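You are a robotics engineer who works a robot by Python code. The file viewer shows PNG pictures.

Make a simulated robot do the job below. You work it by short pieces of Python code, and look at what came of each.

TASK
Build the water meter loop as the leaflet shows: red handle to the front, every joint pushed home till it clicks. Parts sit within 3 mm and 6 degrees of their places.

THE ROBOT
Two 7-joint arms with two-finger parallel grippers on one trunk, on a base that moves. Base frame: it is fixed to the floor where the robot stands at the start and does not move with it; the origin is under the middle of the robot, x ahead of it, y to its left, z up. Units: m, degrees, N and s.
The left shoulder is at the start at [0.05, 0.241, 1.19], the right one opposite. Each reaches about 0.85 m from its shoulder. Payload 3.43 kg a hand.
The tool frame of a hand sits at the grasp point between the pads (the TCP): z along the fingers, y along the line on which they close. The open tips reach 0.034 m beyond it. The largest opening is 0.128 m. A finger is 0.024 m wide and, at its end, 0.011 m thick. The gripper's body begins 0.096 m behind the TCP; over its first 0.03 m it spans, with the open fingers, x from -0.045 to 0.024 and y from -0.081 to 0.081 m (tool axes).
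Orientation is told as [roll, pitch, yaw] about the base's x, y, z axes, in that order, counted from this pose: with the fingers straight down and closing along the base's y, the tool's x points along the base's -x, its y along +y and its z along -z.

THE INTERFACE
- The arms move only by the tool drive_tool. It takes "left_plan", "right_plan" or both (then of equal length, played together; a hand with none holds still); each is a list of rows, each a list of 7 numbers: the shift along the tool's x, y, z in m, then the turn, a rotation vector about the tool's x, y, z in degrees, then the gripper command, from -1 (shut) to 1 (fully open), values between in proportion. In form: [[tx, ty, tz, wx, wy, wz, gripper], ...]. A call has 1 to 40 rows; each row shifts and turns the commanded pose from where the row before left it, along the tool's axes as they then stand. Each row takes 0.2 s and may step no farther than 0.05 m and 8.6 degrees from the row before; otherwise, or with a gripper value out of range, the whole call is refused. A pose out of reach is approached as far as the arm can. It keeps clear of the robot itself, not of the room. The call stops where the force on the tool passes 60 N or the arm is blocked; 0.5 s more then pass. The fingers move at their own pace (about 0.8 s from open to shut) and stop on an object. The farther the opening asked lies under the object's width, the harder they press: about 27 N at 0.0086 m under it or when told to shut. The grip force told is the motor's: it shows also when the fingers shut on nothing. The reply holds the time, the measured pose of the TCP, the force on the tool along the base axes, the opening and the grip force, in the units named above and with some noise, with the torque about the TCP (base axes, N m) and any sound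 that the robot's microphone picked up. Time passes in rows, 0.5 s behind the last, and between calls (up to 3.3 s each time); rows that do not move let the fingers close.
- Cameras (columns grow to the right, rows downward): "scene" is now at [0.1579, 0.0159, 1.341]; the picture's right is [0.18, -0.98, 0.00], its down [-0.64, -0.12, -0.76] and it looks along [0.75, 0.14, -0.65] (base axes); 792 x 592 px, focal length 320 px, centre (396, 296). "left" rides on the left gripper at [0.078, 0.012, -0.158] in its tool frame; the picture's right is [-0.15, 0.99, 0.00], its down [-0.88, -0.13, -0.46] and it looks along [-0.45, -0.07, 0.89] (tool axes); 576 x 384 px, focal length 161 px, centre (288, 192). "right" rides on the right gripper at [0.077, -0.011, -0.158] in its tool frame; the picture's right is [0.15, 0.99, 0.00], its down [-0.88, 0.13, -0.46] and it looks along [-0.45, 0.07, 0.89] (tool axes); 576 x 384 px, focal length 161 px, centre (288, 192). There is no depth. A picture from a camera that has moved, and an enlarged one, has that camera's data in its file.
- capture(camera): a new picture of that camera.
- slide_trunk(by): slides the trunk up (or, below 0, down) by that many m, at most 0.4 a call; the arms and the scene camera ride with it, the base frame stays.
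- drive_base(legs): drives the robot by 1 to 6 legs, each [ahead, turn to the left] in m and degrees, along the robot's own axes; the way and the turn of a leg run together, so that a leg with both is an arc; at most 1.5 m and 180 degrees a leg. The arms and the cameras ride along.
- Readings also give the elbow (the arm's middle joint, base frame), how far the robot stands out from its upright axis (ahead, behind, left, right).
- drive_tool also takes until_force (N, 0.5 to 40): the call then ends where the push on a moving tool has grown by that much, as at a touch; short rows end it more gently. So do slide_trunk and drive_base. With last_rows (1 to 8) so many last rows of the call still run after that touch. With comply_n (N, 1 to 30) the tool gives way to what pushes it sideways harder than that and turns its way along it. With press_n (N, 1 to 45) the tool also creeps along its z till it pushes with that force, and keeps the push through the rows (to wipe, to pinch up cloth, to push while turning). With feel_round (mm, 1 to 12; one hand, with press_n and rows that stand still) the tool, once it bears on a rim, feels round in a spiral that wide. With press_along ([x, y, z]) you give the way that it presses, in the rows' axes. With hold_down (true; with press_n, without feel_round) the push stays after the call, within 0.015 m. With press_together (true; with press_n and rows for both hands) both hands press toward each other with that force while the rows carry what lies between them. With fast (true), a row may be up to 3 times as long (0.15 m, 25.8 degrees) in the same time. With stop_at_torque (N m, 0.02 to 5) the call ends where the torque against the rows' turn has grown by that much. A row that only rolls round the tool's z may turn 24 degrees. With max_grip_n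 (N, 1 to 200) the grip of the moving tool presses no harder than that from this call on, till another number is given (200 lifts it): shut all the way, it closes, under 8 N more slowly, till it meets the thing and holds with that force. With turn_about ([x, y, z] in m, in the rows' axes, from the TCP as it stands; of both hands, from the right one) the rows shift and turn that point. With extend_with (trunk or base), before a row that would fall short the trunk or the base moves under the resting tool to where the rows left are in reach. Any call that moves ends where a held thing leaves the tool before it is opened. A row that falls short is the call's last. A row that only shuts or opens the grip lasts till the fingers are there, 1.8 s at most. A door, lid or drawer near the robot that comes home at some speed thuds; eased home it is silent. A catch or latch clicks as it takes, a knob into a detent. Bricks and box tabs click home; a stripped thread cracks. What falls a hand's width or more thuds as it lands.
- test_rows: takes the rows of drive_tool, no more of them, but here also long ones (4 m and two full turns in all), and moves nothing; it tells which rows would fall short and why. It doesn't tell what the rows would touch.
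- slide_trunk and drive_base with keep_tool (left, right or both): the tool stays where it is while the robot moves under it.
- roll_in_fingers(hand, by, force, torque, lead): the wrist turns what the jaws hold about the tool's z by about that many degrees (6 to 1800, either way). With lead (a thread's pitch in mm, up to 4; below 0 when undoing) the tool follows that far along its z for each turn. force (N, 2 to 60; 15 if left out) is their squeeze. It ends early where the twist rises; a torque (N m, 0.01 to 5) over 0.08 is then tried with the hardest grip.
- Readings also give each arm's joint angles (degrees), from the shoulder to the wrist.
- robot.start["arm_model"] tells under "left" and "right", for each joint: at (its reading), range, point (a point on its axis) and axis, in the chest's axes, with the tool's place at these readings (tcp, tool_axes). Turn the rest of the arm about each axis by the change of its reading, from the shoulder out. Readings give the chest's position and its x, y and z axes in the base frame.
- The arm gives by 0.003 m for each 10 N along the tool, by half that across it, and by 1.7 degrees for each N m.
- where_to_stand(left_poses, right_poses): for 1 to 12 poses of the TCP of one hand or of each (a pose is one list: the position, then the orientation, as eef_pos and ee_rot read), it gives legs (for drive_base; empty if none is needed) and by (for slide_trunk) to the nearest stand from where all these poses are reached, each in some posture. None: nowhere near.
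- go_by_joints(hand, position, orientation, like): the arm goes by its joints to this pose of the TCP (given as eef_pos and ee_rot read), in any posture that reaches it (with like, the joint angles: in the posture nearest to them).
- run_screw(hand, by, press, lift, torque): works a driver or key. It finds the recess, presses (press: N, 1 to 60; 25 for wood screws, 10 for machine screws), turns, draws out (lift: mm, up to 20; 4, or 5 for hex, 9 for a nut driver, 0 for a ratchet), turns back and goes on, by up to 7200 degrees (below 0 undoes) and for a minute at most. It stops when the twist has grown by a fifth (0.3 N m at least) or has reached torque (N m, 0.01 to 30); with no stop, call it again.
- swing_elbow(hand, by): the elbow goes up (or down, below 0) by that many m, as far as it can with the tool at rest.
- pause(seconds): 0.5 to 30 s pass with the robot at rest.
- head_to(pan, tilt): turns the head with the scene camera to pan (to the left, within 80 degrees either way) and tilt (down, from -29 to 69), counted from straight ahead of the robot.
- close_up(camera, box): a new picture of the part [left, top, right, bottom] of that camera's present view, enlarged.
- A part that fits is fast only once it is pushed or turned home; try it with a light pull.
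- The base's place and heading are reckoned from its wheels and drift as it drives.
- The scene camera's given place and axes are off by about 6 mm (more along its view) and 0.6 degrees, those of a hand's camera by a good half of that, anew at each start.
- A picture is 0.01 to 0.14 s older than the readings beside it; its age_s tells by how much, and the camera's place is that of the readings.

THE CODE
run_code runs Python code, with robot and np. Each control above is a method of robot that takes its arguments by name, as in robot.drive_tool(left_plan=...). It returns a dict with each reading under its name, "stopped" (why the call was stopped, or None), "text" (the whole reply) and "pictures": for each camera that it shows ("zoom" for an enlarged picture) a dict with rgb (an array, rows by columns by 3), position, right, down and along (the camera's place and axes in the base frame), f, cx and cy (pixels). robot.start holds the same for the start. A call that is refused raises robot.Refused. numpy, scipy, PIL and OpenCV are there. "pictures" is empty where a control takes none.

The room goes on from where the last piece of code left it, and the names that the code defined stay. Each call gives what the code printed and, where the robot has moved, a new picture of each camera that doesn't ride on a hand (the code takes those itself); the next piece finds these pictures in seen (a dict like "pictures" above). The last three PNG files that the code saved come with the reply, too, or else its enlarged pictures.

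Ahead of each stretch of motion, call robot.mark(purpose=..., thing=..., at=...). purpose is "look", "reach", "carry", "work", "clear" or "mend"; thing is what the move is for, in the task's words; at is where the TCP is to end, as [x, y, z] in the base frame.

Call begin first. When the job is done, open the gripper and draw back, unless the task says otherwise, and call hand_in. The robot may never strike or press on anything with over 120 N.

Request:
begin()

```text
The code runs in /workdir/runs/start0.
t: 0.0
left_eef_pos: [0.389, 0.2074, 1.1587]
left_ee_rot: [0.0, 0.0, 0.1]
left_force: [-0.4, 0.4, 0.0]
left_ft_torque: [0.0, -0.02, 0.02]
left_grip_width: 0.1278
left_gripper_force: 0.2
left_joint angles: [119.9, 47.3, -88.5, 106.6, 116.9, -106.0, 63.5]
left_elbow: [0.2469, 0.4568, 1.3032]
right_eef_pos: [0.4035, -0.1781, 1.1403]
right_ee_rot: [0.1, 0.0, -0.1]
right_force: [-0.7, 0.4, 1.0]
right_ft_torque: [-0.01, -0.01, 0.0]
right_grip_width: 0.1279
right_gripper_force: 0.0
right_joint angles: [110.0, 41.8, -79.9, 104.7, 111.3, -108.1, 67.8]
right_elbow: [0.2792, -0.4306, 1.276]
trunk travel left (down, up): [-0.361, 0.04]
robot x, y, heading: [-0.0003, 0.0009, 0.1]
stands out: [0.448, 0.28, 0.516, 0.497]
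chest position: [0.0003, -0.0002, 1.1901]
chest axes: [[1.0, 0.0, 0.0], [0.0, 1.0, 0.0], [0.0, 0.0, 1.0]]
head pan, tilt: [10.3, 40.3]
at 0 s; pictures: scene
```

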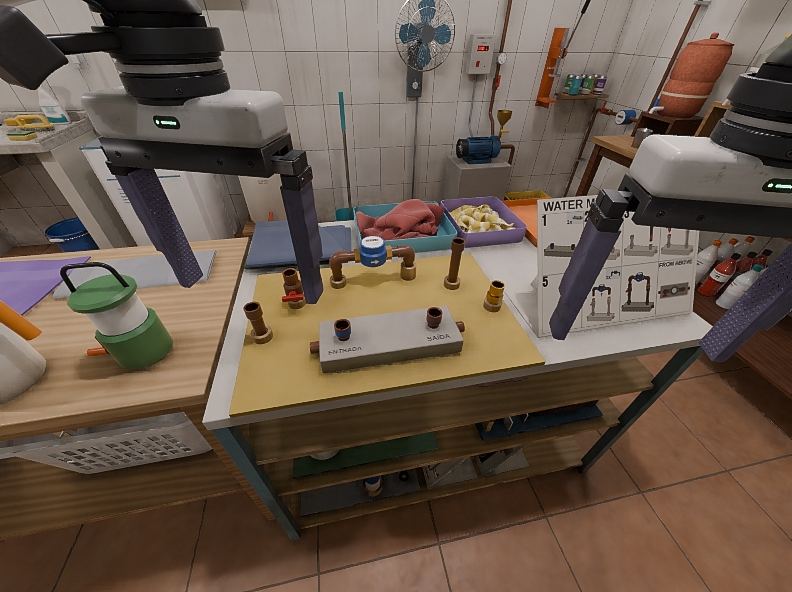

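```python
from PIL import Image
import json
def save(p,name):
    Image.fromarray(p['rgb']).save(name)
r=robot.close_up(camera="scene",box=[520,185,720,345]); save(r['pictures']['zoom'],'a.png'); print(r['text'])
print({k:v for k,v in r['pictures']['zoom'].items() if k!='rgb'}, r['pictures']['zoom']['rgb'].shape)
r=robot.close_up(camera="scene",box=[230,220,530,420]); save(r['pictures']['zoom'],'b.png')
r=robot.capture(camera="right"); save(r['pictures']['right'],'c.png')
print(robot.start.keys())
print(robot.start['arm_model'])
```

```text
3.70 times; it has an f, cx and cy of its own
{'position': array([0.1579, 0.0159, 1.341 ]), 'right': array([ 0.1783, -0.984 ,  0.    ]), 'down': array([-0.6358, -0.1152, -0.7632]), 'along': array([ 0.7509,  0.1361, -0.6462]), 'f': 1184.4, 'cx': -432.8, 'cy': 410.7, 'age_s': 0.047} (592, 792, 3)
dict_keys(['stopped', 'text', 't', 'left_eef_pos', 'left_ee_rot', 'left_force', 'left_ft_torque', 'left_grip_width', 'left_gripper_force', 'left_joint angles', 'left_elbow', 'right_eef_pos', 'right_ee_rot', 'right_force', 'right_ft_torque', 'right_grip_width', 'right_gripper_force', 'right_joint angles', 'right_elbow', 'trunk travel left (down, up)', 'robot x, y, heading', 'stands out', 'chest position', 'chest axes', 'head pan, tilt', 'pictures', 'arm_model'])
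{'left': {'at': [119.86, 47.25, -88.51, 106.55, 116.89, -105.96, 63.53], 'range': [[-66.0, 170.0], [-23.0, 147.0], [-147.0, 147.0], [2.0, 144.0], [-164.0, 164.0], [-115.0, 115.0], [-172.0, 172.0]], 'point': [[0.05, 0.1768, 0.0], [0.05, 0.2412, 0.0], [0.1047, 0.3094, 0.0314], [0.2449, 0.4552, 0.1125], [0.3011, 0.3829, 0.1477], [0.3888, 0.2076, 0.2039], [0.3889, 0.2075, 0.1489]], 'axis': [[0.0, -1.0, 0.0], [-0.4979, 0.0, 0.8672], [-0.5886, -0.7344, -0.338], [0.5143, -0.0176, -0.8574], [-0.4302, 0.8596, -0.2757], [-0.8943, -0.4475, 0.0003], [-0.0001, 0.0009, 1.0]], 'slides': [False, False, False, False, False, False, False], 'tcp': [0.3889, 0.2074, -0.0321], 'tool_axes': [[-1.0, -0.002, -0.0001], [-0.002, 1.0, -0.0009], [0.0001, -0.0009, -1.0]]}, 'right': {'at': [109.95, 41.75, -79.91, 104.66, 111.3, -108.1, 67.81], 'range': [[-66.0, 170.0], [-23.0, 147.0], [-147.0, 147.0], [2.0, 144.0], [-164.0, 164.0], [-115.0, 115.0], [-172.0, 172.0]], 'point': [[0.05, -0.1767, 0.0], [0.05, -0.2411, 0.0], [0.1152, -0.3031, 0.0237], [0.2785, -0.4329, 0.0867], [0.3295, -0.3577, 0.1235], [0.4032, -0.1783, 0.187], [0.4031, -0.1783, 0.132]], 'axis': [[0.0, -1.0, 0.0], [0.3413, 0.0, -0.94], [0.7012, -0.6659, 0.2546], [-0.4457, -0.1307, 0.8856], [0.3609, 0.8791, 0.3114], [0.9252, -0.3796, -0.0006], [-0.0002, 0.0009, -1.0]], 'slides': [False, False, False, False, False, False, False], 'tcp': [0.4031, -0.1781, -0.049], 'tool_axes': [[-1.0, 0.002, 0.0002], [0.002, 1.0, 0.0009], [-0.0002, 0.0009, -1.0]]}}
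at 0 s; pictures: a.png, b.png, c.png
```

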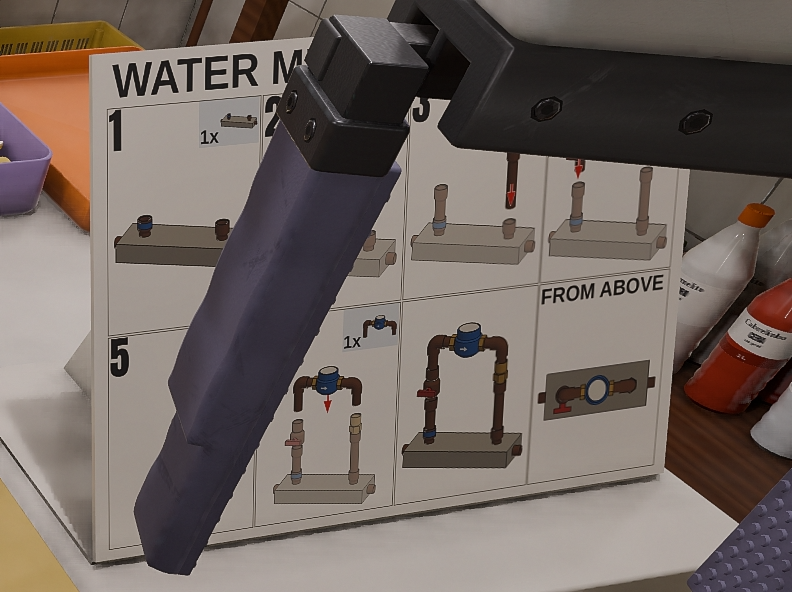

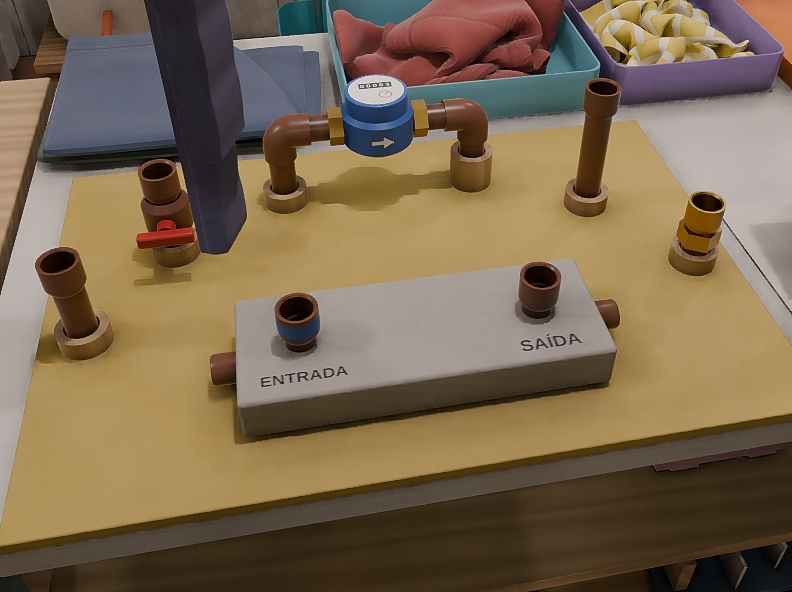

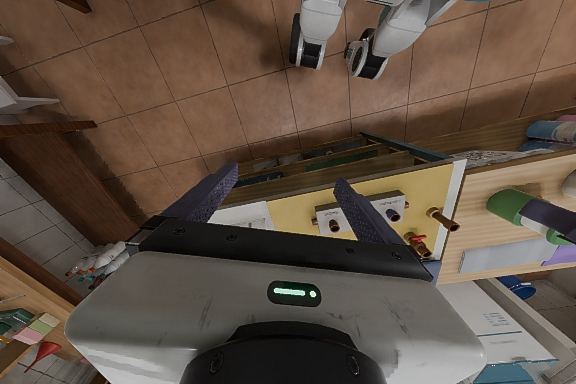

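```python
r=robot.capture(camera="left"); save(r['pictures']['left'],'c.png'); L0=r['pictures']['left']
r=robot.capture(camera="right"); R0=r['pictures']['right']
S0=robot.start['pictures']['scene']
r=robot.close_up(camera="scene",box=[610,250,700,325]); save(r['pictures']['zoom'],'a.png'); print(r['text'])
r=robot.close_up(camera="scene",box=[610,205,705,275]); save(r['pictures']['zoom'],'b.png'); print(r['text'])
```

```text
7.89 times; it has an f, cx and cy of its own
8.34 times; it has an f, cx and cy of its own
at 0 s; pictures: c.png, a.png, b.png
```

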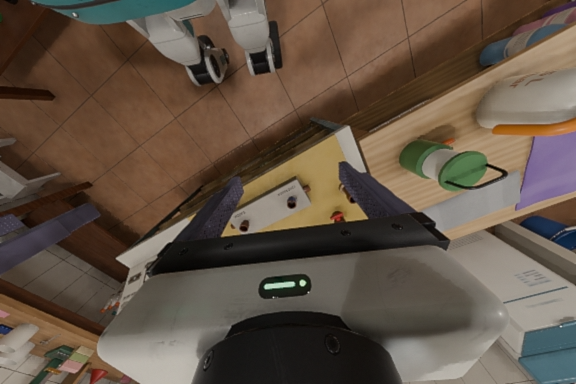

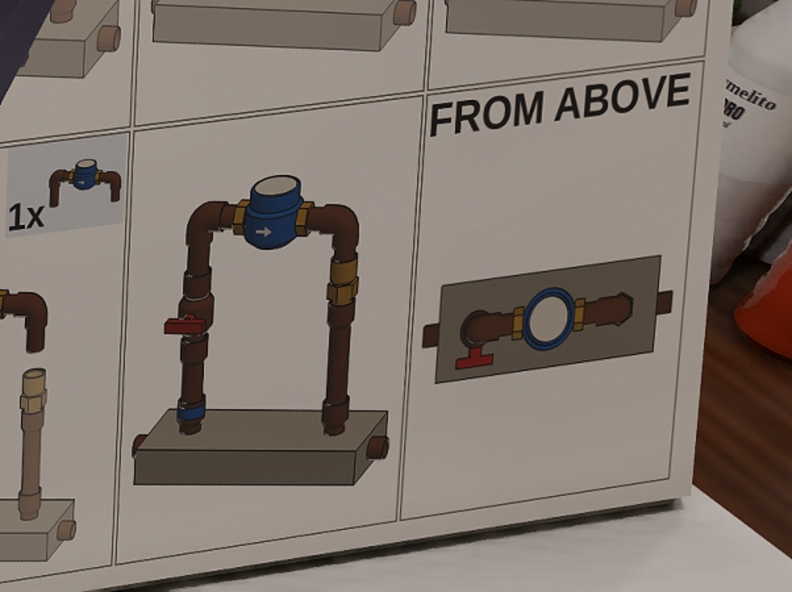

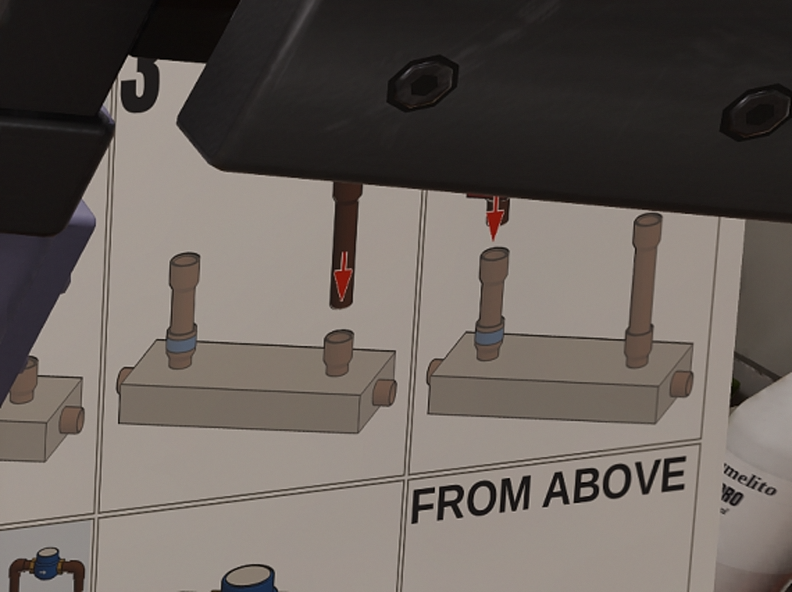

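```python
def ray(p,u,v):
    d=np.array(p['along'])+np.array(p['right'])*(u-p['cx'])/p['f']+np.array(p['down'])*(v-p['cy'])/p['f']
    return np.array(p['position'],float), d/np.linalg.norm(d)
def proj(p,P):
    q=np.asarray(P,float)-np.array(p['position'])
    z=q@np.array(p['along'])
    return np.stack([p['cx']+p['f']*(q@np.array(p['right']))/z, p['cy']+p['f']*(q@np.array(p['down']))/z],-1)
def onz(p,u,v,z):
    o,d=ray(p,u,v); return o+d*(z-o[2])/d[2]
def tri(*obs):
    A=np.zeros((3,3));b=np.zeros(3)
    rs=[ray(*o) for o in obs]
    for o,d in rs:
        M=np.eye(3)-np.outer(d,d);A+=M;b+=M@o
    P=np.linalg.solve(A,b)
    return P,[float(np.linalg.norm((np.eye(3)-np.outer(d,d))@(P-o))) for o,d in rs]
def zoom(cam,box,name=None):
    p=robot.close_up(camera=cam,box=[int(round(b)) for b in box])['pictures']['zoom']
    if name: save(p,name)
    return p
np.set_printoptions(precision=4,suppress=True)
ZL0=zoom('left',[220,150,364,246],'a.png')
ZR0=zoom('right',[300,160,470,273],'b.png')
ZS0=zoom('scene',[300,275,480,410],'c.png')
for p in (ZL0,ZR0,ZS0): print({k:v for k,v in p.items() if k!='rgb'},p['rgb'].shape)
```

```text
{'position': array([0.3116, 0.2192, 1.3168]), 'right': array([0.1441, 0.9896, 0.0005]), 'down': array([ 0.8807, -0.1285,  0.4558]), 'along': array([ 0.4512, -0.0653, -0.8901]), 'f': 645.1, 'cx': 272.0, 'cy': 168.0, 'age_s': 0.029} (384, 576, 3)
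{'position': array([ 0.3264, -0.1902,  1.2988]), 'right': array([-0.1448,  0.9894,  0.0006]), 'down': array([0.8808, 0.1286, 0.4558]), 'along': array([ 0.4509,  0.0666, -0.8901]), 'f': 546.5, 'cx': -40.7, 'cy': 109.0, 'age_s': 0.051} (384, 576, 3)
{'position': array([0.1579, 0.0159, 1.341 ]), 'right': array([ 0.1783, -0.984 ,  0.    ]), 'down': array([-0.6358, -0.1152, -0.7632]), 'along': array([ 0.7509,  0.1361, -0.6462]), 'f': 1403.7, 'cx': 422.3, 'cy': 92.1, 'age_s': 0.047} (592, 792, 3)
at 0 s; pictures: a.png, b.png, c.png
```

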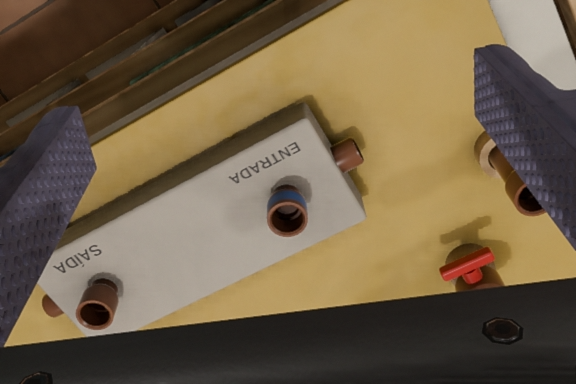

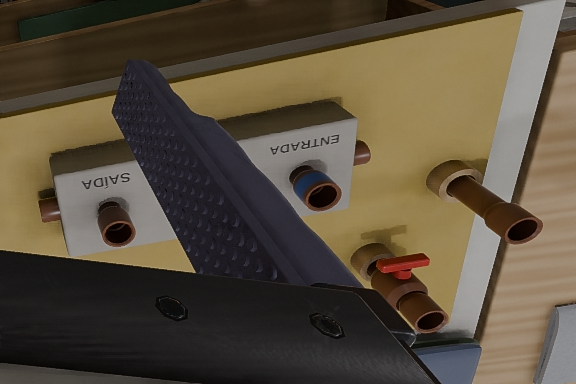

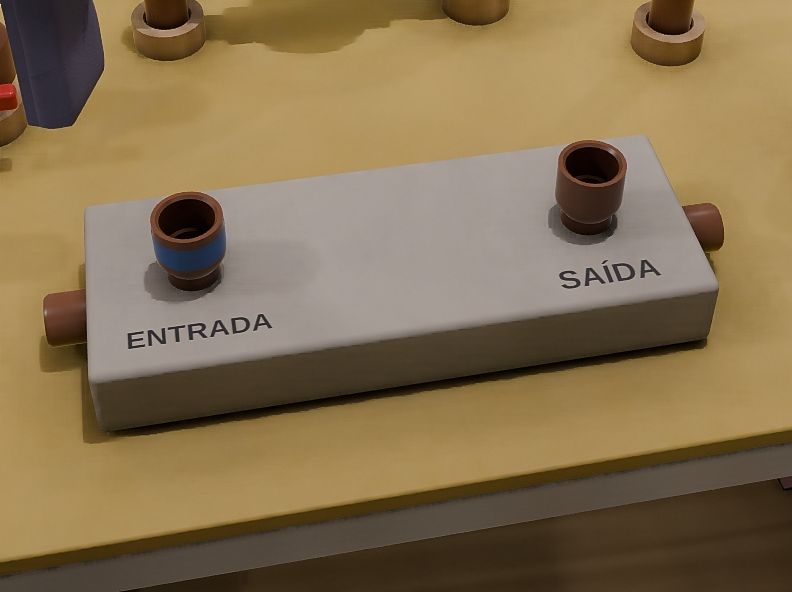

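```python
print('in',tri((ZS0,187,216),(ZL0,287.5,219),(ZR0,322.5,196)))
print('out',tri((ZS0,592,163),(ZL0,95,314),(ZR0,119,234)))
print('corner FL top',tri((ZS0,91,382),(ZL0,309,117),(ZR0,356,118)))
print('corner BL top',tri((ZS0,86,208),(ZL0,366,215),(ZR0,350,208)))
print('corner FR top',tri((ZS0,718,287),(ZR0,54,173)))
print('corner BR top',tri((ZS0,646,135),(ZR0,68,255)))
print('corner FL bot',tri((ZS0,102,431),(ZL0,302,102),(ZR0,334,101)))
ZS1=zoom('scene',[230,255,350,350],'a.png')
ZS2=zoom('scene',[315,222,430,305],'b.png')
ZS3=zoom('scene',[420,228,535,318],'c.png')
```

```text
in (array([0.5804, 0.1955, 0.8822]), [0.007174579763648621, 0.0031222905489108675, 0.004471150677788163])
out (array([0.6519, 0.0184, 0.8809]), [0.00558816653037071, 0.002629986239323337, 0.0033674180015470802])
corner FL top (array([0.5134, 0.2228, 0.8418]), [0.0066477694743124, 0.003210115192938278, 0.003996023923321971])
corner BL top (array([0.609 , 0.2601, 0.848 ]), [0.006995667133231648, 0.004302291179481919, 0.004011272064735777])
corner FR top (array([ 0.6276, -0.0453,  0.8302]), [0.004815261350610413, 0.004815261350610457])
corner BR top (array([ 0.7355, -0.0044,  0.8268]), [0.004336830299137625, 0.004336830299137738])
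corner FL bot (array([0.5109, 0.2196, 0.8114]), [0.007889780361071482, 0.0038304199296642655, 0.004522600631170154])
at 0 s; pictures: a.png, b.png, c.png
```

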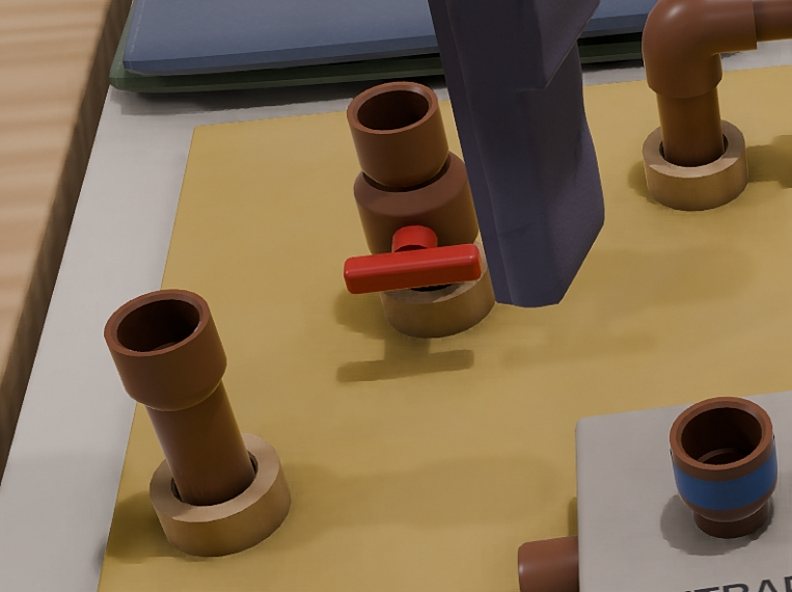

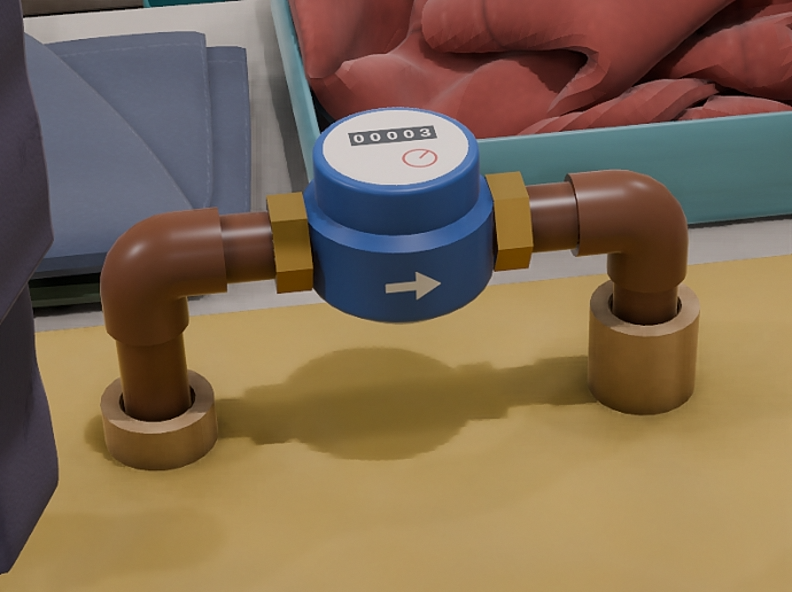

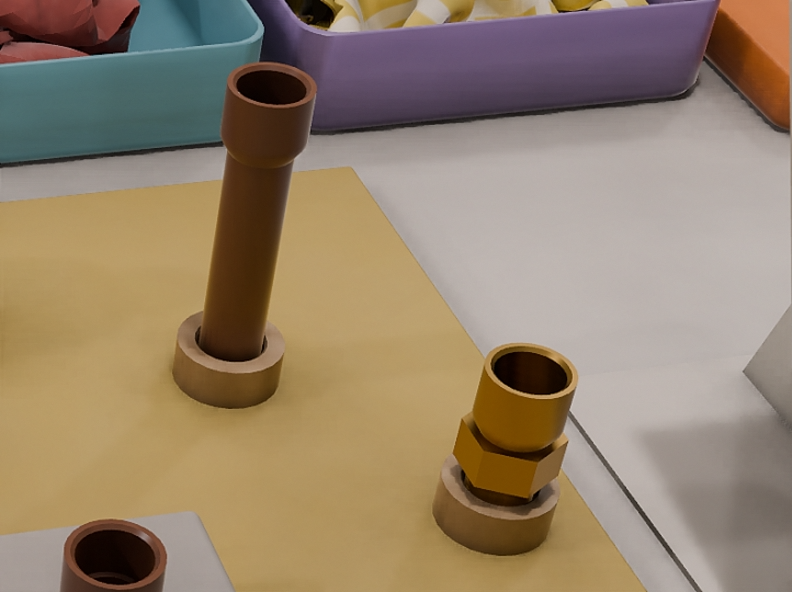

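```python
zt=0.808
C=np.array([0.616,0.107,0]); a=np.radians(22); n=np.array([np.cos(a),np.sin(a),0]); t=np.array([-np.sin(a),np.cos(a),0])
def tf(P): return np.array([(P-C)@n,(P-C)@t,P[2]])
for nm,p,u,v,z in [('edgeL',S0,204,422,zt-0.004),('edgeR',S0,700,337,zt-0.004),('matFL',S0,229,414,zt),('matFR',S0,544,362,zt),
   ('short holder',ZS1,219,478,zt+0.02),('valve holder',ZS1,436,272,zt+0.02),('meterL',ZS2,157,398,zt+0.02),('meterR',ZS2,645,305,zt+0.04),('long',ZS3,230,342,zt+0.02),('brass',ZS3,499,485,zt+0.02),
   ('in',ZS0,187,216,0.882),('out',ZS0,592,163,0.882),('leafL',S0,540,337,zt),('leafR',S0,693,313,zt),('legL',S0,300,540,0),('legR',S0,583,471,0)]:
    P=onz(p,u,v,z); print(nm,P,tf(P))
print('robot',tf(np.zeros(3)))
print('wheel',tri((L0,215,68),(R0,300,45)),tri((L0,270,48),(R0,362,60)))
print(tri((ZS1,157,321),(ZR0,523,231)),tri((ZS1,392,108),(ZR0,431,322)))
p=zoom('left',[60,0,330,180],'a.png');p=zoom('right',[260,0,500,160],'b.png')
import inspect
print([m for m in dir(robot) if not m.startswith('_')])
```

```text
edgeL [0.3812 0.4022 0.804 ] [-0.1071  0.3617  0.804 ]
edgeR [ 0.7634 -0.5711  0.804 ] [-0.1174 -0.6839  0.804 ]
matFL [0.4013 0.3647 0.808 ] [-0.1026  0.3194  0.808 ]
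matFR [ 0.6237 -0.2114  0.808 ] [-0.1121 -0.2981  0.808 ]
short holder [0.5824 0.3922 0.828 ] [0.0756 0.277  0.828 ]
valve holder [0.7005 0.3628 0.828 ] [0.1742 0.2055 0.828 ]
meterL [0.7979 0.2888 0.828 ] [0.2368 0.1004 0.828 ]
meterR [0.8648 0.1094 0.848 ] [ 0.2315 -0.091   0.848 ]
long [ 0.8447 -0.0103  0.828 ] [ 0.1681 -0.1945  0.828 ]
brass [ 0.7749 -0.1121  0.828 ] [ 0.0653 -0.2627  0.828 ]
in [0.5856 0.203  0.882 ] [0.0078 0.1004 0.882 ]
out [0.6542 0.0235 0.882 ] [ 0.0041 -0.0917  0.882 ]
leafL [ 0.695  -0.2143  0.808 ] [-0.0471 -0.3275  0.808 ]
leafR [ 0.8429 -0.5918  0.808 ] [-0.0514 -0.7329  0.808 ]
legL [0.3903 0.3909 0.    ] [-0.1029  0.3478  0.    ]
legR [ 0.7978 -0.6168  0.    ] [-0.1026 -0.7392  0.    ]
robot [-0.6112  0.1315  0.    ]
wheel (array([ 0.0265, -0.1686,  0.1648]), [0.014597824863062719, 0.014597824863062683]) (array([0.0255, 0.1674, 0.2149]), [0.0117883247414275, 0.011788324741427512])
(array([0.5927, 0.4022, 0.8854]), [0.004733826481597847, 0.004733826481597914]) (array([0.7161, 0.3731, 0.8901]), [0.004281247433781181, 0.004281247433781267])
['Refused', 'start']
at 0 s; pictures: a.png, b.png
```

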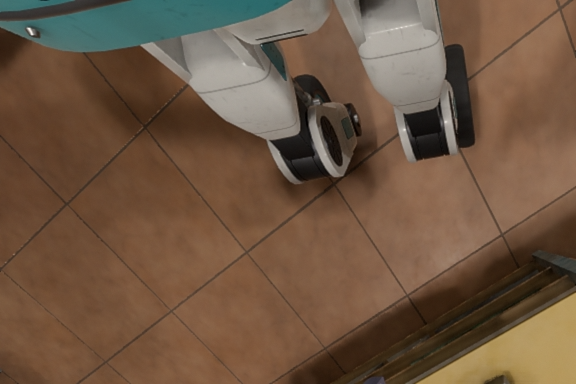

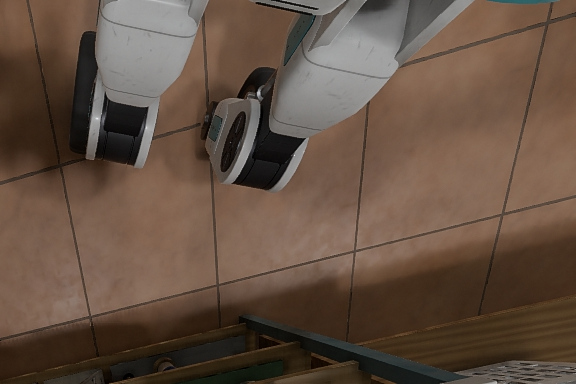

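```python
from scipy.spatial.transform import Rotation as Rot
from scipy.optimize import least_squares
AM=robot.start['arm_model']
R_0=np.diag([-1.,1,-1])
def Rof(rpy): return Rot.from_euler('xyz',rpy,degrees=True).as_matrix()@R_0
def rpyof(R): return Rot.from_matrix(R@R_0.T).as_euler('xyz',degrees=True)
def fk(h,q,pts=False):
    m=AM[h];R=np.eye(3);T=np.zeros(3);P=[]
    for i in range(7):
        p=np.array(m['point'][i]);ax=np.array(m['axis'][i]);ax/=np.linalg.norm(ax)
        P.append(R@p+T)
        Ri=Rot.from_rotvec(ax*np.radians(q[i]-m['at'][i])).as_matrix()
        T=T+R@(p-Ri@p);R=R@Ri
    out=(R@np.array(m['tcp'])+T,R@np.array(m['tool_axes']).T)
    return out+(np.array(P),) if pts else out
def ik(h,pos,R,q0=None):
    m=AM[h];q0=np.array(m['at'] if q0 is None else q0);rg=np.array(m['range'])
    def f(q):
        p,Rr=fk(h,q);return np.r_[(p-pos)*1000,Rot.from_matrix(Rr@R.T).as_rotvec()*300,(q-q0)*0.005]
    s=least_squares(f,np.clip(q0,rg[:,0]+1.1,rg[:,1]-1.1),bounds=(rg[:,0]+1,rg[:,1]-1))
    return s.x,np.linalg.norm(s.fun[:6])
for D,T in [(0.41,0.05),(0.37,0.04)]:
  print(D,T)
  for h,nm,nn,tt,z,yaw in [('left','short',0.07,0.27,0.91,0),('left','valve',0.17,0.2,0.91,0),('left','valve',0.17,0.2,1.0,0),('left','in',0,0.095,0.96,0),('left','in',0,0.095,1.08,0),('left','meter',0.23,0,0.91,-90),('left','meterup',0.2,0,1.12,-90),('left','fin',0,0,1.15,-90),
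     ('right','long',0.165,-0.2,0.96,0),('right','brass',0.06,-0.265,0.89,0),('right','out',0,-0.095,1.0,0),('right','out',0,-0.095,1.12,0)]:
    q,e=ik(h,np.array([D+nn,tt-T,z-1.19]),Rof([0,0,yaw]));print(h,nm,q.round(0),round(e,2))
r=robot.where_to_stand(left_poses=[[0.58,0.39,0.91,0,0,22],[0.70,0.36,0.91,0,0,22],[0.58,0.2,1.08,0,0,22],[0.83,0.195,0.91,0,0,-68],[0.616,0.107,1.15,0,0,-68]],right_poses=[[0.845,-0.01,0.96,0,0,22],[0.775,-0.112,0.89,0,0,22],[0.652,0.02,1.12,0,0,22]])
print(r['text'])
```

```text
0.41 0.05
left short [  94.   44. -104.   97.   92.  -79.   53.] 0.0
left valve [  92.   21. -102.   64.   97.  -80.   42.] 0.0
left valve [100.  21. -99.  64. 101. -89.  42.] 0.0
left in [ 99.  21. -99. 103.  97. -83.  81.] 0.0
left in [111.  21. -92.  98. 111. -92.  77.] 0.0
left meter [ 86. -22. -90.   8.  88. -82. -59.] 37.93
left meterup [ 107.  -22.  -90.    9.   99. -101.  -58.] 32.87
left fin [ 112.    2.  -82.   77.  110. -103.  -11.] 0.0
right long [ 92.  35. -93.  69.  92. -89.  34.] 0.0
right brass [ 86.  58. -96.  98.  87. -81.  41.] 0.0
right out [ 96.  40. -89. 112.  96. -93.  72.] 0.0
right out [ 108.   37.  -81.  104.  109. -105.   71.] 0.0
0.37 0.04
left short [  95.   50. -104.  108.   90.  -79.   57.] 0.0
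left valve [  93.   28. -103.   78.   95.  -79.   49.] 0.0
left valve [101.  29. -99.  78. 100. -88.  49.] 0.0
left in [ 99.  24. -99. 113.  96. -82.  87.] 0.0
left in [113.  24. -92. 108. 112. -91.  84.] 0.0
left meter [ 85. -22. -90.  10.  88. -85. -58.] 6.41
left meterup [ 108.  -22.  -90.   11.  100. -105.  -56.] 2.37
left fin [ 113.    5.  -79.   87.  112. -103.   -3.] 0.0
right long [ 92.  40. -92.  82.  92. -89.  42.] 0.0
right brass [ 86.  62. -97. 108.  85. -81.  47.] 0.0
right out [ 96.  40. -88. 120.  97. -93.  80.] 0.0
right out [ 109.   38.  -80.  112.  113. -104.   78.] 0.0
legs: None
by: None
at 0 s; pictures: scene
```

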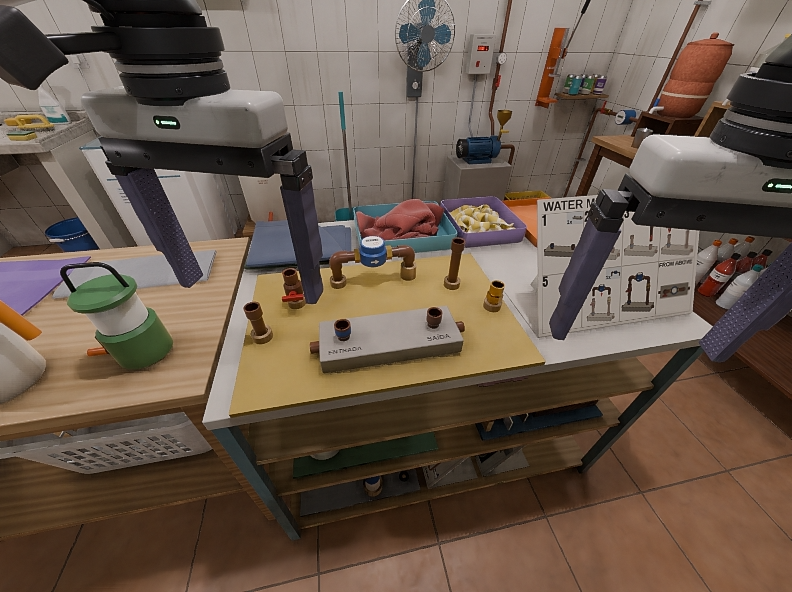

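```python
def onplane(p,u,v,P0,N):
    o,d=ray(p,u,v); return o+d*((P0-o)@N)/(d@N)
Pl=onz(S0,540,337,zt)
P=onplane(S0,537,200,Pl,t);print('leaf top',P,tf(P))
ZSfl=zoom('scene',[160,220,340,320],'a.png')
ZSfr=zoom('scene',[540,280,760,380],'b.png')
ZR1=zoom('right',[150,140,300,240],'c.png')
def toolpose(r,h): return np.array(r[h+'_eef_pos']),Rof(r[h+'_ee_rot'])
for h,Z in(('left',ZSfl),('right',ZSfr),('right',ZR1),('right',ZR0),('left',ZL0)):
    p,R=toolpose(robot.start,h)
    for s in(1,-1):
        print(h,s,[proj(Z,p+R@np.array([x,s*y,0.034])).round(0).tolist() for x,y in((0.012,0.064),(-0.012,0.064),(0.012,0.075),(-0.012,0.075))])
```

```text
leaf top [ 0.8338 -0.1582  1.0645] [ 0.1026 -0.3275  1.0645]
left 1 [[156.0, 396.0], [217.0, 336.0], [115.0, 390.0], [178.0, 331.0]]
left -1 [[660.0, 459.0], [698.0, 393.0], [706.0, 464.0], [742.0, 398.0]]
right 1 [[113.0, 343.0], [93.0, 280.0], [70.0, 337.0], [53.0, 275.0]]
right -1 [[648.0, 412.0], [596.0, 342.0], [697.0, 419.0], [642.0, 347.0]]
right 1 [[728.0, 138.0], [708.0, 202.0], [760.0, 143.0], [738.0, 206.0]]
right -1 [[339.0, 83.0], [339.0, 152.0], [304.0, 78.0], [305.0, 147.0]]
right 1 [[134.0, 55.0], [117.0, 111.0], [162.0, 59.0], [143.0, 114.0]]
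right -1 [[-209.0, 6.0], [-210.0, 67.0], [-240.0, 2.0], [-239.0, 63.0]]
left 1 [[472.0, 48.0], [472.0, 119.0], [508.0, 42.0], [507.0, 115.0]]
left -1 [[66.0, 105.0], [87.0, 171.0], [32.0, 110.0], [55.0, 175.0]]
at 0 s; pictures: a.png, b.png, c.png
```

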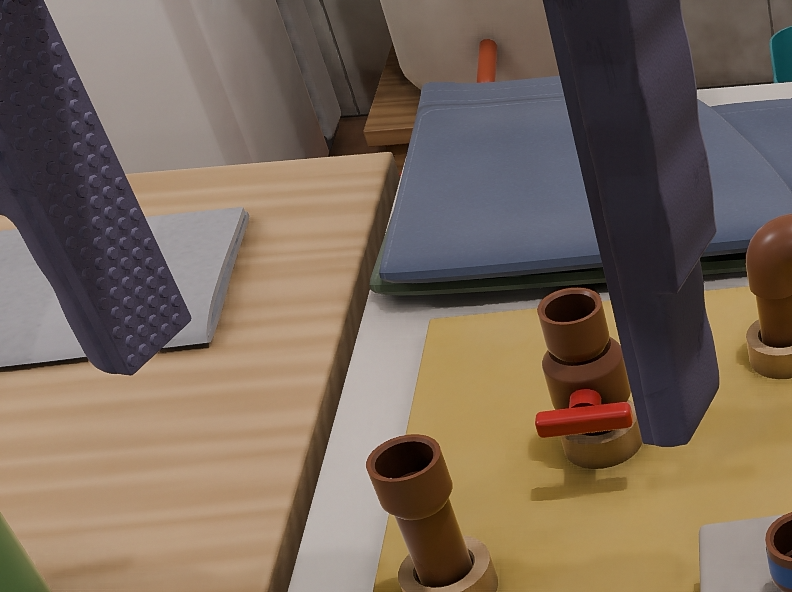

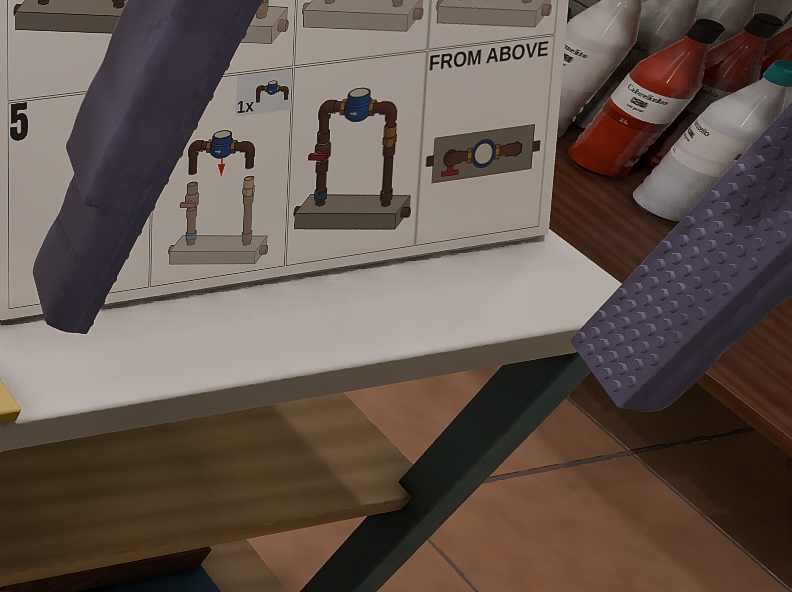

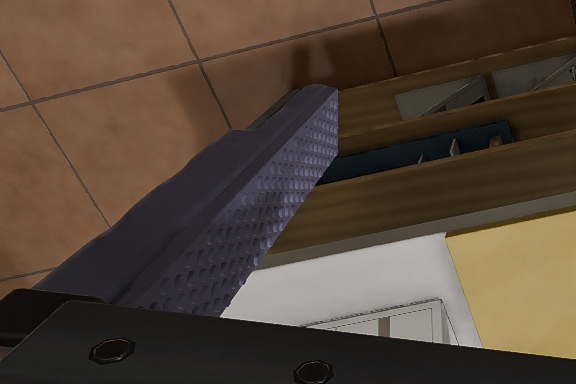

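```python
for i in range(3):
    p=robot.capture(camera='left')['pictures']['left'];print(p['position'],p['right'],p['along'],p['f'])
OBS=[]   # (cam,pic,u,v,name,sigma)
FOBS=[]  # (cam,pic,u,v,tcp,R,opening,sx,sy,sigma)
def add(cam,p,d,s=1.5):
    for k,(u,v) in d.items(): OBS.append((cam,p,u,v,k,s))
def addf(cam,p,r,h,lst,s=2.5):
    tp,R=toolpose(r,h)
    for sx,sy,u,v in lst: FOBS.append((cam,p,u,v,tp,R,r[h+'_grip_width'],sx,sy,s))
st=robot.start
addf('scene',ZSfl,st,'left',[(1,1,131,375),(-1,1,191,319),(1,-1,643,442)],4)
addf('scene',ZSfr,st,'right',[(1,1,87,333),(1,-1,617,406),(-1,-1,571,342)],4)
addf('right',ZR1,st,'right',[(1,-1,338,89),(-1,-1,338,153)],2)
addf('right',ZR0,st,'right',[(1,1,129,61),(-1,1,112,113)],2)
addf('left',ZL0,st,'left',[(1,1,475,49),(-1,1,475,116),(1,-1,77,107),(-1,-1,96,170)],2)
add('scene',ZS0,dict(in0=(187,216),out0=(592,163),FL0=(91,382),BL0=(86,208),FR0=(718,287),BR0=(646,135),FLb0=(102,431)),2)
add('left',ZL0,dict(in0=(287.5,219),out0=(95,314),FL0=(309,117),BL0=(366,215),FLb0=(302,102)))
add('right',ZR0,dict(in0=(322.5,196),out0=(119,234),FL0=(356,118),BL0=(350,208),FR0=(54,173),BR0=(68,255),FLb0=(334,101),short0=(523,231),valve0=(431,322),matFL0=(522,11)))
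add('scene',ZS1,dict(short0=(157,321),valve0=(392,108)),2)
add('scene',S0,dict(matFL0=(229,414)),0.8)
add('scene',ZSfr,dict(matFR0=(20,411)),2)
add('right',ZR1,dict(matFR0=(446,237)))
CAMS=['scene','left','right']
def corr(p,x):
    Rc=np.array([p['right'],p['down'],p['along']]).T
    U,_,Vt=np.linalg.svd(Rc);Rc=U@Vt
    R2=Rc@Rot.from_rotvec(x[3:6]).as_matrix()
    q=dict(p);q['position']=np.array(p['position'])+Rc@x[:3];q['right'],q['down'],q['along']=R2.T
    return q
CAL={c:np.zeros(6) for c in CAMS};PTS={}
SAMEZ=[('in0','out0'),('FL0','BL0'),('FL0','FR0'),('FL0','BR0'),('matFL0','matFR0')]
def BA(verbose=True):
    names=sorted({o[4] for o in OBS if sum(1 for q in OBS if q[4]==o[4])>1})
    P0=[tri(*[(o[1],o[2],o[3]) for o in OBS if o[4]==k])[0] for k in names]
    x0=np.r_[np.zeros(18),0.0115,0.034,0,np.ravel(P0)]
    def f(x):
        cal={c:x[6*i:6*i+6] for i,c in enumerate(CAMS)};w,zz,dy=x[18:21];P=dict(zip(names,x[21:].reshape(-1,3)));res=[];cache={}
        def cp(c,p):
            if id(p) not in cache: cache[id(p)]=corr(p,cal[c])
            return cache[id(p)]
        for c,p,u,v,k,s in OBS:
            if k in P: res+=list((proj(cp(c,p),P[k])-[u,v])/s)
        for c,p,u,v,tp,R,op,sx,sy,s in FOBS:
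            res+=list((proj(cp(c,p),tp+R@np.array([sx*w,sy*(op/2+dy),zz]))-[u,v])/s)
        for a_,b_ in SAMEZ:
            if a_ in P and b_ in P: res.append((P[a_][2]-P[b_][2])/0.0007)
        for c in CAMS:
            k=1 if c=='scene' else 0.6
            res+=list(cal[c]/(k*np.array([.005,.005,.008,.009,.009,.009])))
        res+=[(w-0.0115)/0.001,(zz-0.034)/0.0007,dy/0.0007]
        return np.array(res)
    s=least_squares(f,x0,x_scale=0.001)
    sd=np.sqrt(np.diag(np.linalg.inv(s.jac.T@s.jac)))
    for i,c in enumerate(CAMS):
        CAL[c]=s.x[6*i:6*i+6]
        if verbose: print(c,(CAL[c][:3]*1000).round(1),np.degrees(CAL[c][3:]).round(2),'sd',(sd[6*i:6*i+3]*1000).round(1),np.degrees(sd[6*i+3:6*i+6]).round(2))
    for i,k in enumerate(names):
        PTS[k]=s.x[21+3*i:24+3*i]
        if verbose: print(k,PTS[k],(sd[21+3*i:24+3*i]*1000).round(1))
    print('finger',s.x[18:21],'rms',np.sqrt(np.mean(s.fun**2)),'max',np.abs(s.fun).max())
    return s
s=BA()
```

```text
[0.3116 0.2192 1.3168] [0.1441 0.9896 0.0005] [ 0.4512 -0.0653 -0.8901] 161.3
[0.3116 0.2192 1.3168] [0.1441 0.9896 0.0005] [ 0.4512 -0.0653 -0.8901] 161.3
[0.3116 0.2192 1.3168] [0.1441 0.9896 0.0005] [ 0.4512 -0.0653 -0.8901] 161.3
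scene [2.  1.1 0. ] [-0.33  0.51 -0.43] sd [1.7 1.5 0.9] [0.23 0.19 0.09]
left [-2.6  0.8 -4.6] [0.11 0.09 0.2 ] sd [1.  0.9 1.6] [0.2  0.24 0.19]
right [ 1.  -1.  -3.7] [ 0.    0.04 -0.07] sd [0.9 0.9 1.5] [0.21 0.2  0.14]
BL0 [0.6073 0.2569 0.8469] [2.6 1.8 3.5]
BR0 [ 0.7138 -0.0115  0.8465] [3.4 1.2 3.5]
FL0 [0.5087 0.2176 0.8465] [2.  1.5 3.4]
FLb0 [0.5074 0.2158 0.8132] [2.2 1.6 4. ]
FR0 [ 0.6134 -0.0504  0.8465] [2.7 1.1 3.5]
in0 [0.5767 0.1913 0.8848] [2.3 1.4 3.1]
matFL0 [0.3965 0.3512 0.8079] [2.2 3.7 5. ]
matFR0 [ 0.6226 -0.2239  0.8079] [3.8 2.1 5. ]
out0 [0.6467 0.015  0.8848] [2.6 1.  3.1]
short0 [0.5774 0.3807 0.8994] [3.5 3.6 4.4]
valve0 [0.6955 0.3521 0.9041] [4.7 3.6 4.6]
finger [0.0114 0.0341 0.0005] rms 0.4655567400998458 max 1.446829276934371
at 0 s; pictures: none, as the robot has not moved
```

```python
cs=lambda p:corr(p,CAL['scene'])
C=(PTS['in0']+PTS['out0'])/2;C[2]=0;d=PTS['in0']-PTS['out0'];a=np.arctan2(-d[0],d[1]);n=np.array([np.cos(a),np.sin(a),0]); t=np.array([-np.sin(a),np.cos(a),0]);print(np.degrees(a))
zt=0.809
def height(p,u,v,P):
    o,d=ray(p,u,v);s=((P-o)[:2]@d[:2])/(d[:2]@d[:2]);return o+s*d
G={}
for nm,p,u,v,z in [('short',ZS1,219,478,zt+0.02),('meterL',ZS2,157,396,zt+0.02),('meterR',ZS2,645,305,zt+0.04),('long',ZS3,230,342,zt+0.02),('brass',ZS3,499,485,zt+0.02),('leaf',S0,540,337,zt-.004)]:
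    G[nm]=onz(cs(p),u,v,z);print(nm,G[nm],tf(G[nm]))
print(height(cs(ZS1),157,321,G['short']),height(cs(ZS3),271,86,G['long']),height(cs(ZS3),531,371,G['brass']),height(cs(ZS2),396,146,(G['meterL']+G['meterR'])/2))
print(tri((cs(S0),540,337),(corr(ZR1,CAL['right']),441,299)))
for dist,turn in [(0.27,8),(0.27,12),(0.29,14)]:
  th=np.radians(turn);B=np.array([dist*np.sin(th)/th,dist*(1-np.cos(th))/th,1.19]);Rb=Rot.from_euler('z',th).as_matrix();print(dist,turn,tf(B))
  for h,nm,nn,tt,z,yaw in [('left','short',0.07,0.27,0.91,0),('left','valve',0.17,0.2,1.0,0),('left','in',0,0.095,0.96,0),('left','in',0,0.095,1.08,0),('left','meter',0.23,0,0.91,-90),('left','meterup',0.2,0,1.12,-90),('left','fin',0,0,1.15,-90),
     ('right','long',0.165,-0.2,0.96,0),('right','brass',0.06,-0.265,0.89,-90),('right','out',0,-0.095,1.0,0),('right','out',0,-0.095,1.12,-30)]:
    q,e=ik(h,Rb.T@(C+n*nn+t*tt+[0,0,z]-B),Rof([0,0,yaw+np.degrees(a)-turn]));print(' ',h,nm,q.round(0),round(e,2))
```

```text
21.639763716458358
short [0.5745 0.3774 0.829 ] [0.0665 0.2686 0.829 ]
meterL [0.7883 0.2758 0.829 ] [0.2279 0.0954 0.829 ]
meterR [0.8551 0.099  0.849 ] [ 0.2247 -0.0937  0.849 ]
long [ 0.8373 -0.0197  0.829 ] [ 0.1644 -0.1974  0.829 ]
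brass [ 0.7696 -0.121   0.829 ] [ 0.0641 -0.2665  0.829 ]
leaf [ 0.6954 -0.2253  0.805 ] [-0.0432 -0.3361  0.805 ]
[0.5741 0.3778 0.9029] [ 0.8373 -0.0199  0.9459] [ 0.7696 -0.121   0.8825] [0.8219 0.1869 0.929 ]
(array([ 0.6909, -0.2225,  0.8107]), [0.0009649924782672416, 0.0009649924782673002])
0.27 8 [-0.3495  0.0479  1.19  ]
  left short [  98.   74. -108.  125.   86.  -80.   65.] 0.0
  left valve [ 104.   53. -100.  100.   98.  -90.   60.] 0.0
  left in [100.  40. -99. 129.  94. -83. 101.] 0.0
  left in [117.  40. -92. 123. 115. -91.  97.] 0.0
  left meter [  91.   13. -101.   60.   96.  -81.  -30.] 0.0
  left meterup [ 109.   13.  -91.   61.  104. -102.  -27.] 0.0
  left fin [ 113.   19.  -78.  102.  116. -103.   12.] 0.0
  right long [ 92.  21. -93.  70.  93. -89.  35.] 0.0
  right brass [ 84.  44. -94.  99.  85. -83. 132.] 0.0
  right out [ 96.  25. -88. 112.  97. -92.  73.] 0.0
  right out [ 111.   24.  -83.  104.  113. -100.  100.] 0.0
0.27 12 [-0.3471  0.057   1.19  ]
  left short [  96.   65. -106.  122.   87.  -80.   66.] 0.0
  left valve [ 103.   45. -100.   96.   99.  -89.   60.] 0.0
  left in [100.  33. -99. 124.  95. -83. 100.] 0.0
  left in [116.  33. -92. 119. 115. -90.  95.] 0.0
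  left meter [  90.    4. -101.   51.   97.  -82.  -34.] 0.0
  left meterup [ 109.    4.  -91.   53.  105. -102.  -31.] 0.0
  left fin [ 113.   13.  -78.   98.  115. -103.    9.] 0.0
  right long [ 92.  29. -92.  77.  92. -89.  38.] 0.0
  right brass [ 84.  52. -94. 103.  85. -82. 132.] 0.0
  right out [ 96.  32. -88. 117.  97. -93.  75.] 0.0
  right out [ 112.   30.  -83.  109.  114. -100.  102.] 0.0
0.29 14 [-0.3267  0.0566  1.19  ]
  left short [  96.   64. -106.  125.   86.  -80.   68.] 0.0
  left valve [103.  44. -99.  99.  99. -89.  62.] 0.0
  left in [100.  30. -98. 126.  95. -82. 103.] 0.0
  left in [116.  31. -91. 121. 116. -89.  97.] 0.0
  left meter [  90.    3. -101.   56.   96.  -81.  -30.] 0.0
  left meterup [ 109.    4.  -90.   57.  105. -101.  -28.] 0.0
  left fin [ 113.   11.  -77.   99.  116. -102.   11.] 0.0
  right long [ 92.  36. -92.  86.  92. -89.  42.] 0.0
  right brass [ 84.  58. -95. 110.  84. -82. 135.] 0.0
  right out [ 96.  36. -87. 123.  98. -92.  80.] 0.0
  right out [113.  34. -83. 115. 116. -99. 106.] 0.0
at 0 s; pictures: none, as the robot has not moved
```

```python
robot.mark(purpose="reach",thing="water meter loop parts",at=[0.596,0.293,1.159])
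r=robot.drive_base(legs=[[0.255,10]]);print(r['text'])
r=robot.head_to(pan=3,tilt=56);print(r['text'])
last=r
```

```text
t: 6.2
left_eef_pos: [0.5966, 0.2866, 1.159]
left_ee_rot: [-0.1, 0.0, 9.2]
left_force: [1.2, -0.2, -0.6]
left_ft_torque: [0.01, -0.01, 0.01]
left_grip_width: 0.1278
left_gripper_force: 0.1
left_joint angles: [119.9, 47.3, -88.5, 106.5, 116.9, -106.0, 63.5]
left_elbow: [0.4136, 0.508, 1.3026]
right_eef_pos: [0.6716, -0.0923, 1.1408]
right_ee_rot: [0.2, 0.0, 8.9]
right_force: [0.5, -0.1, 0.3]
right_ft_torque: [-0.02, -0.01, -0.01]
right_grip_width: 0.1279
right_gripper_force: 0.1
right_joint angles: [110.0, 41.8, -79.9, 104.7, 111.3, -108.1, 67.8]
right_elbow: [0.589, -0.3646, 1.2767]
trunk travel left (down, up): [-0.361, 0.04]
robot x, y, heading: [0.2434, 0.02, 9.1]
stands out: [0.448, 0.28, 0.516, 0.497]
chest position: [0.2455, 0.0197, 1.1893]
chest axes: [[0.9874, 0.1579, 0.0], [-0.1579, 0.9874, 0.0], [0.0, 0.0, 1.0]]
head pan, tilt: [10.3, 40.3]
stops so far: 1
stopped in leg 1: the robot was blocked (the scanner: something stands in the base's way); the commanded pose is now the measured one
t: 7.3
left_eef_pos: [0.5967, 0.2866, 1.159]
left_ee_rot: [-0.1, 0.0, 9.2]
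left_force: [0.0, -0.6, -0.1]
left_ft_torque: [-0.04, -0.04, 0.02]
left_grip_width: 0.1278
left_gripper_force: 0.1
left_joint angles: [119.9, 47.3, -88.5, 106.6, 116.9, -106.0, 63.5]
left_elbow: [0.4136, 0.508, 1.3026]
right_eef_pos: [0.6716, -0.0922, 1.1408]
right_ee_rot: [0.2, 0.0, 8.9]
right_force: [-1.3, -0.1, 0.0]
right_ft_torque: [0.0, 0.02, 0.02]
right_grip_width: 0.1279
right_gripper_force: 0.0
right_joint angles: [110.0, 41.8, -79.9, 104.7, 111.3, -108.1, 67.8]
right_elbow: [0.589, -0.3646, 1.2767]
trunk travel left (down, up): [-0.361, 0.04]
robot x, y, heading: [0.2434, 0.02, 9.1]
stands out: [0.448, 0.28, 0.516, 0.497]
chest position: [0.2455, 0.0197, 1.1893]
chest axes: [[0.9874, 0.1579, 0.0], [-0.1579, 0.9874, 0.0], [0.0, 0.0, 1.0]]
head pan, tilt: [3.1, 55.9]
stops so far: 1
at 7 s; pictures: scene
```

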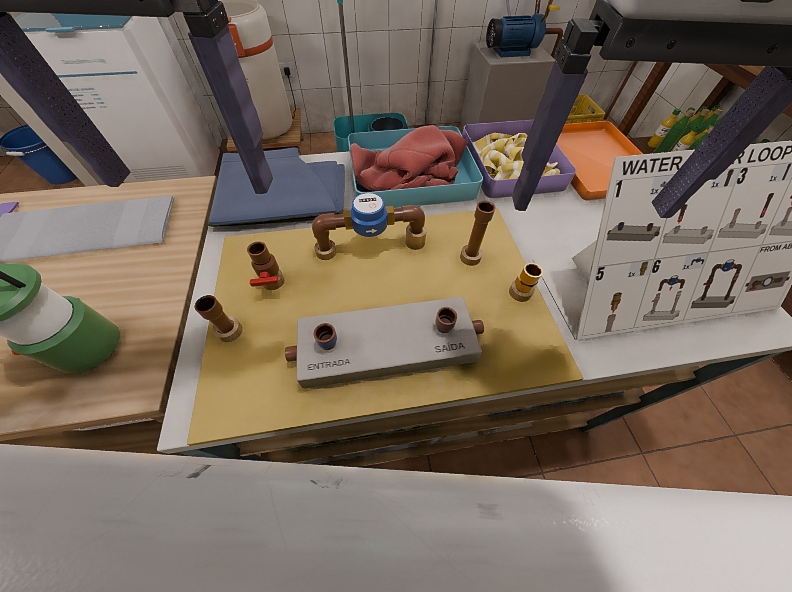

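```python
S1=seen['scene'];print({k:v for k,v in S1.items() if k!='rgb'})
LF1=zoom('scene',[570,135,792,345],'a.png')
p=zoom('scene',[580,250,700,340],'b.png')
p=zoom('scene',[682,235,792,318],'c.png')
```

```text
{'position': array([0.3871, 0.0465, 1.3185]), 'right': array([ 0.2111, -0.9775,  0.    ]), 'down': array([-0.8099, -0.1749, -0.5599]), 'along': array([ 0.5473,  0.1182, -0.8285]), 'f': 320.1, 'cx': 396.0, 'cy': 296.0, 'age_s': 0.041}
at 7 s; pictures: a.png, b.png, c.png
```

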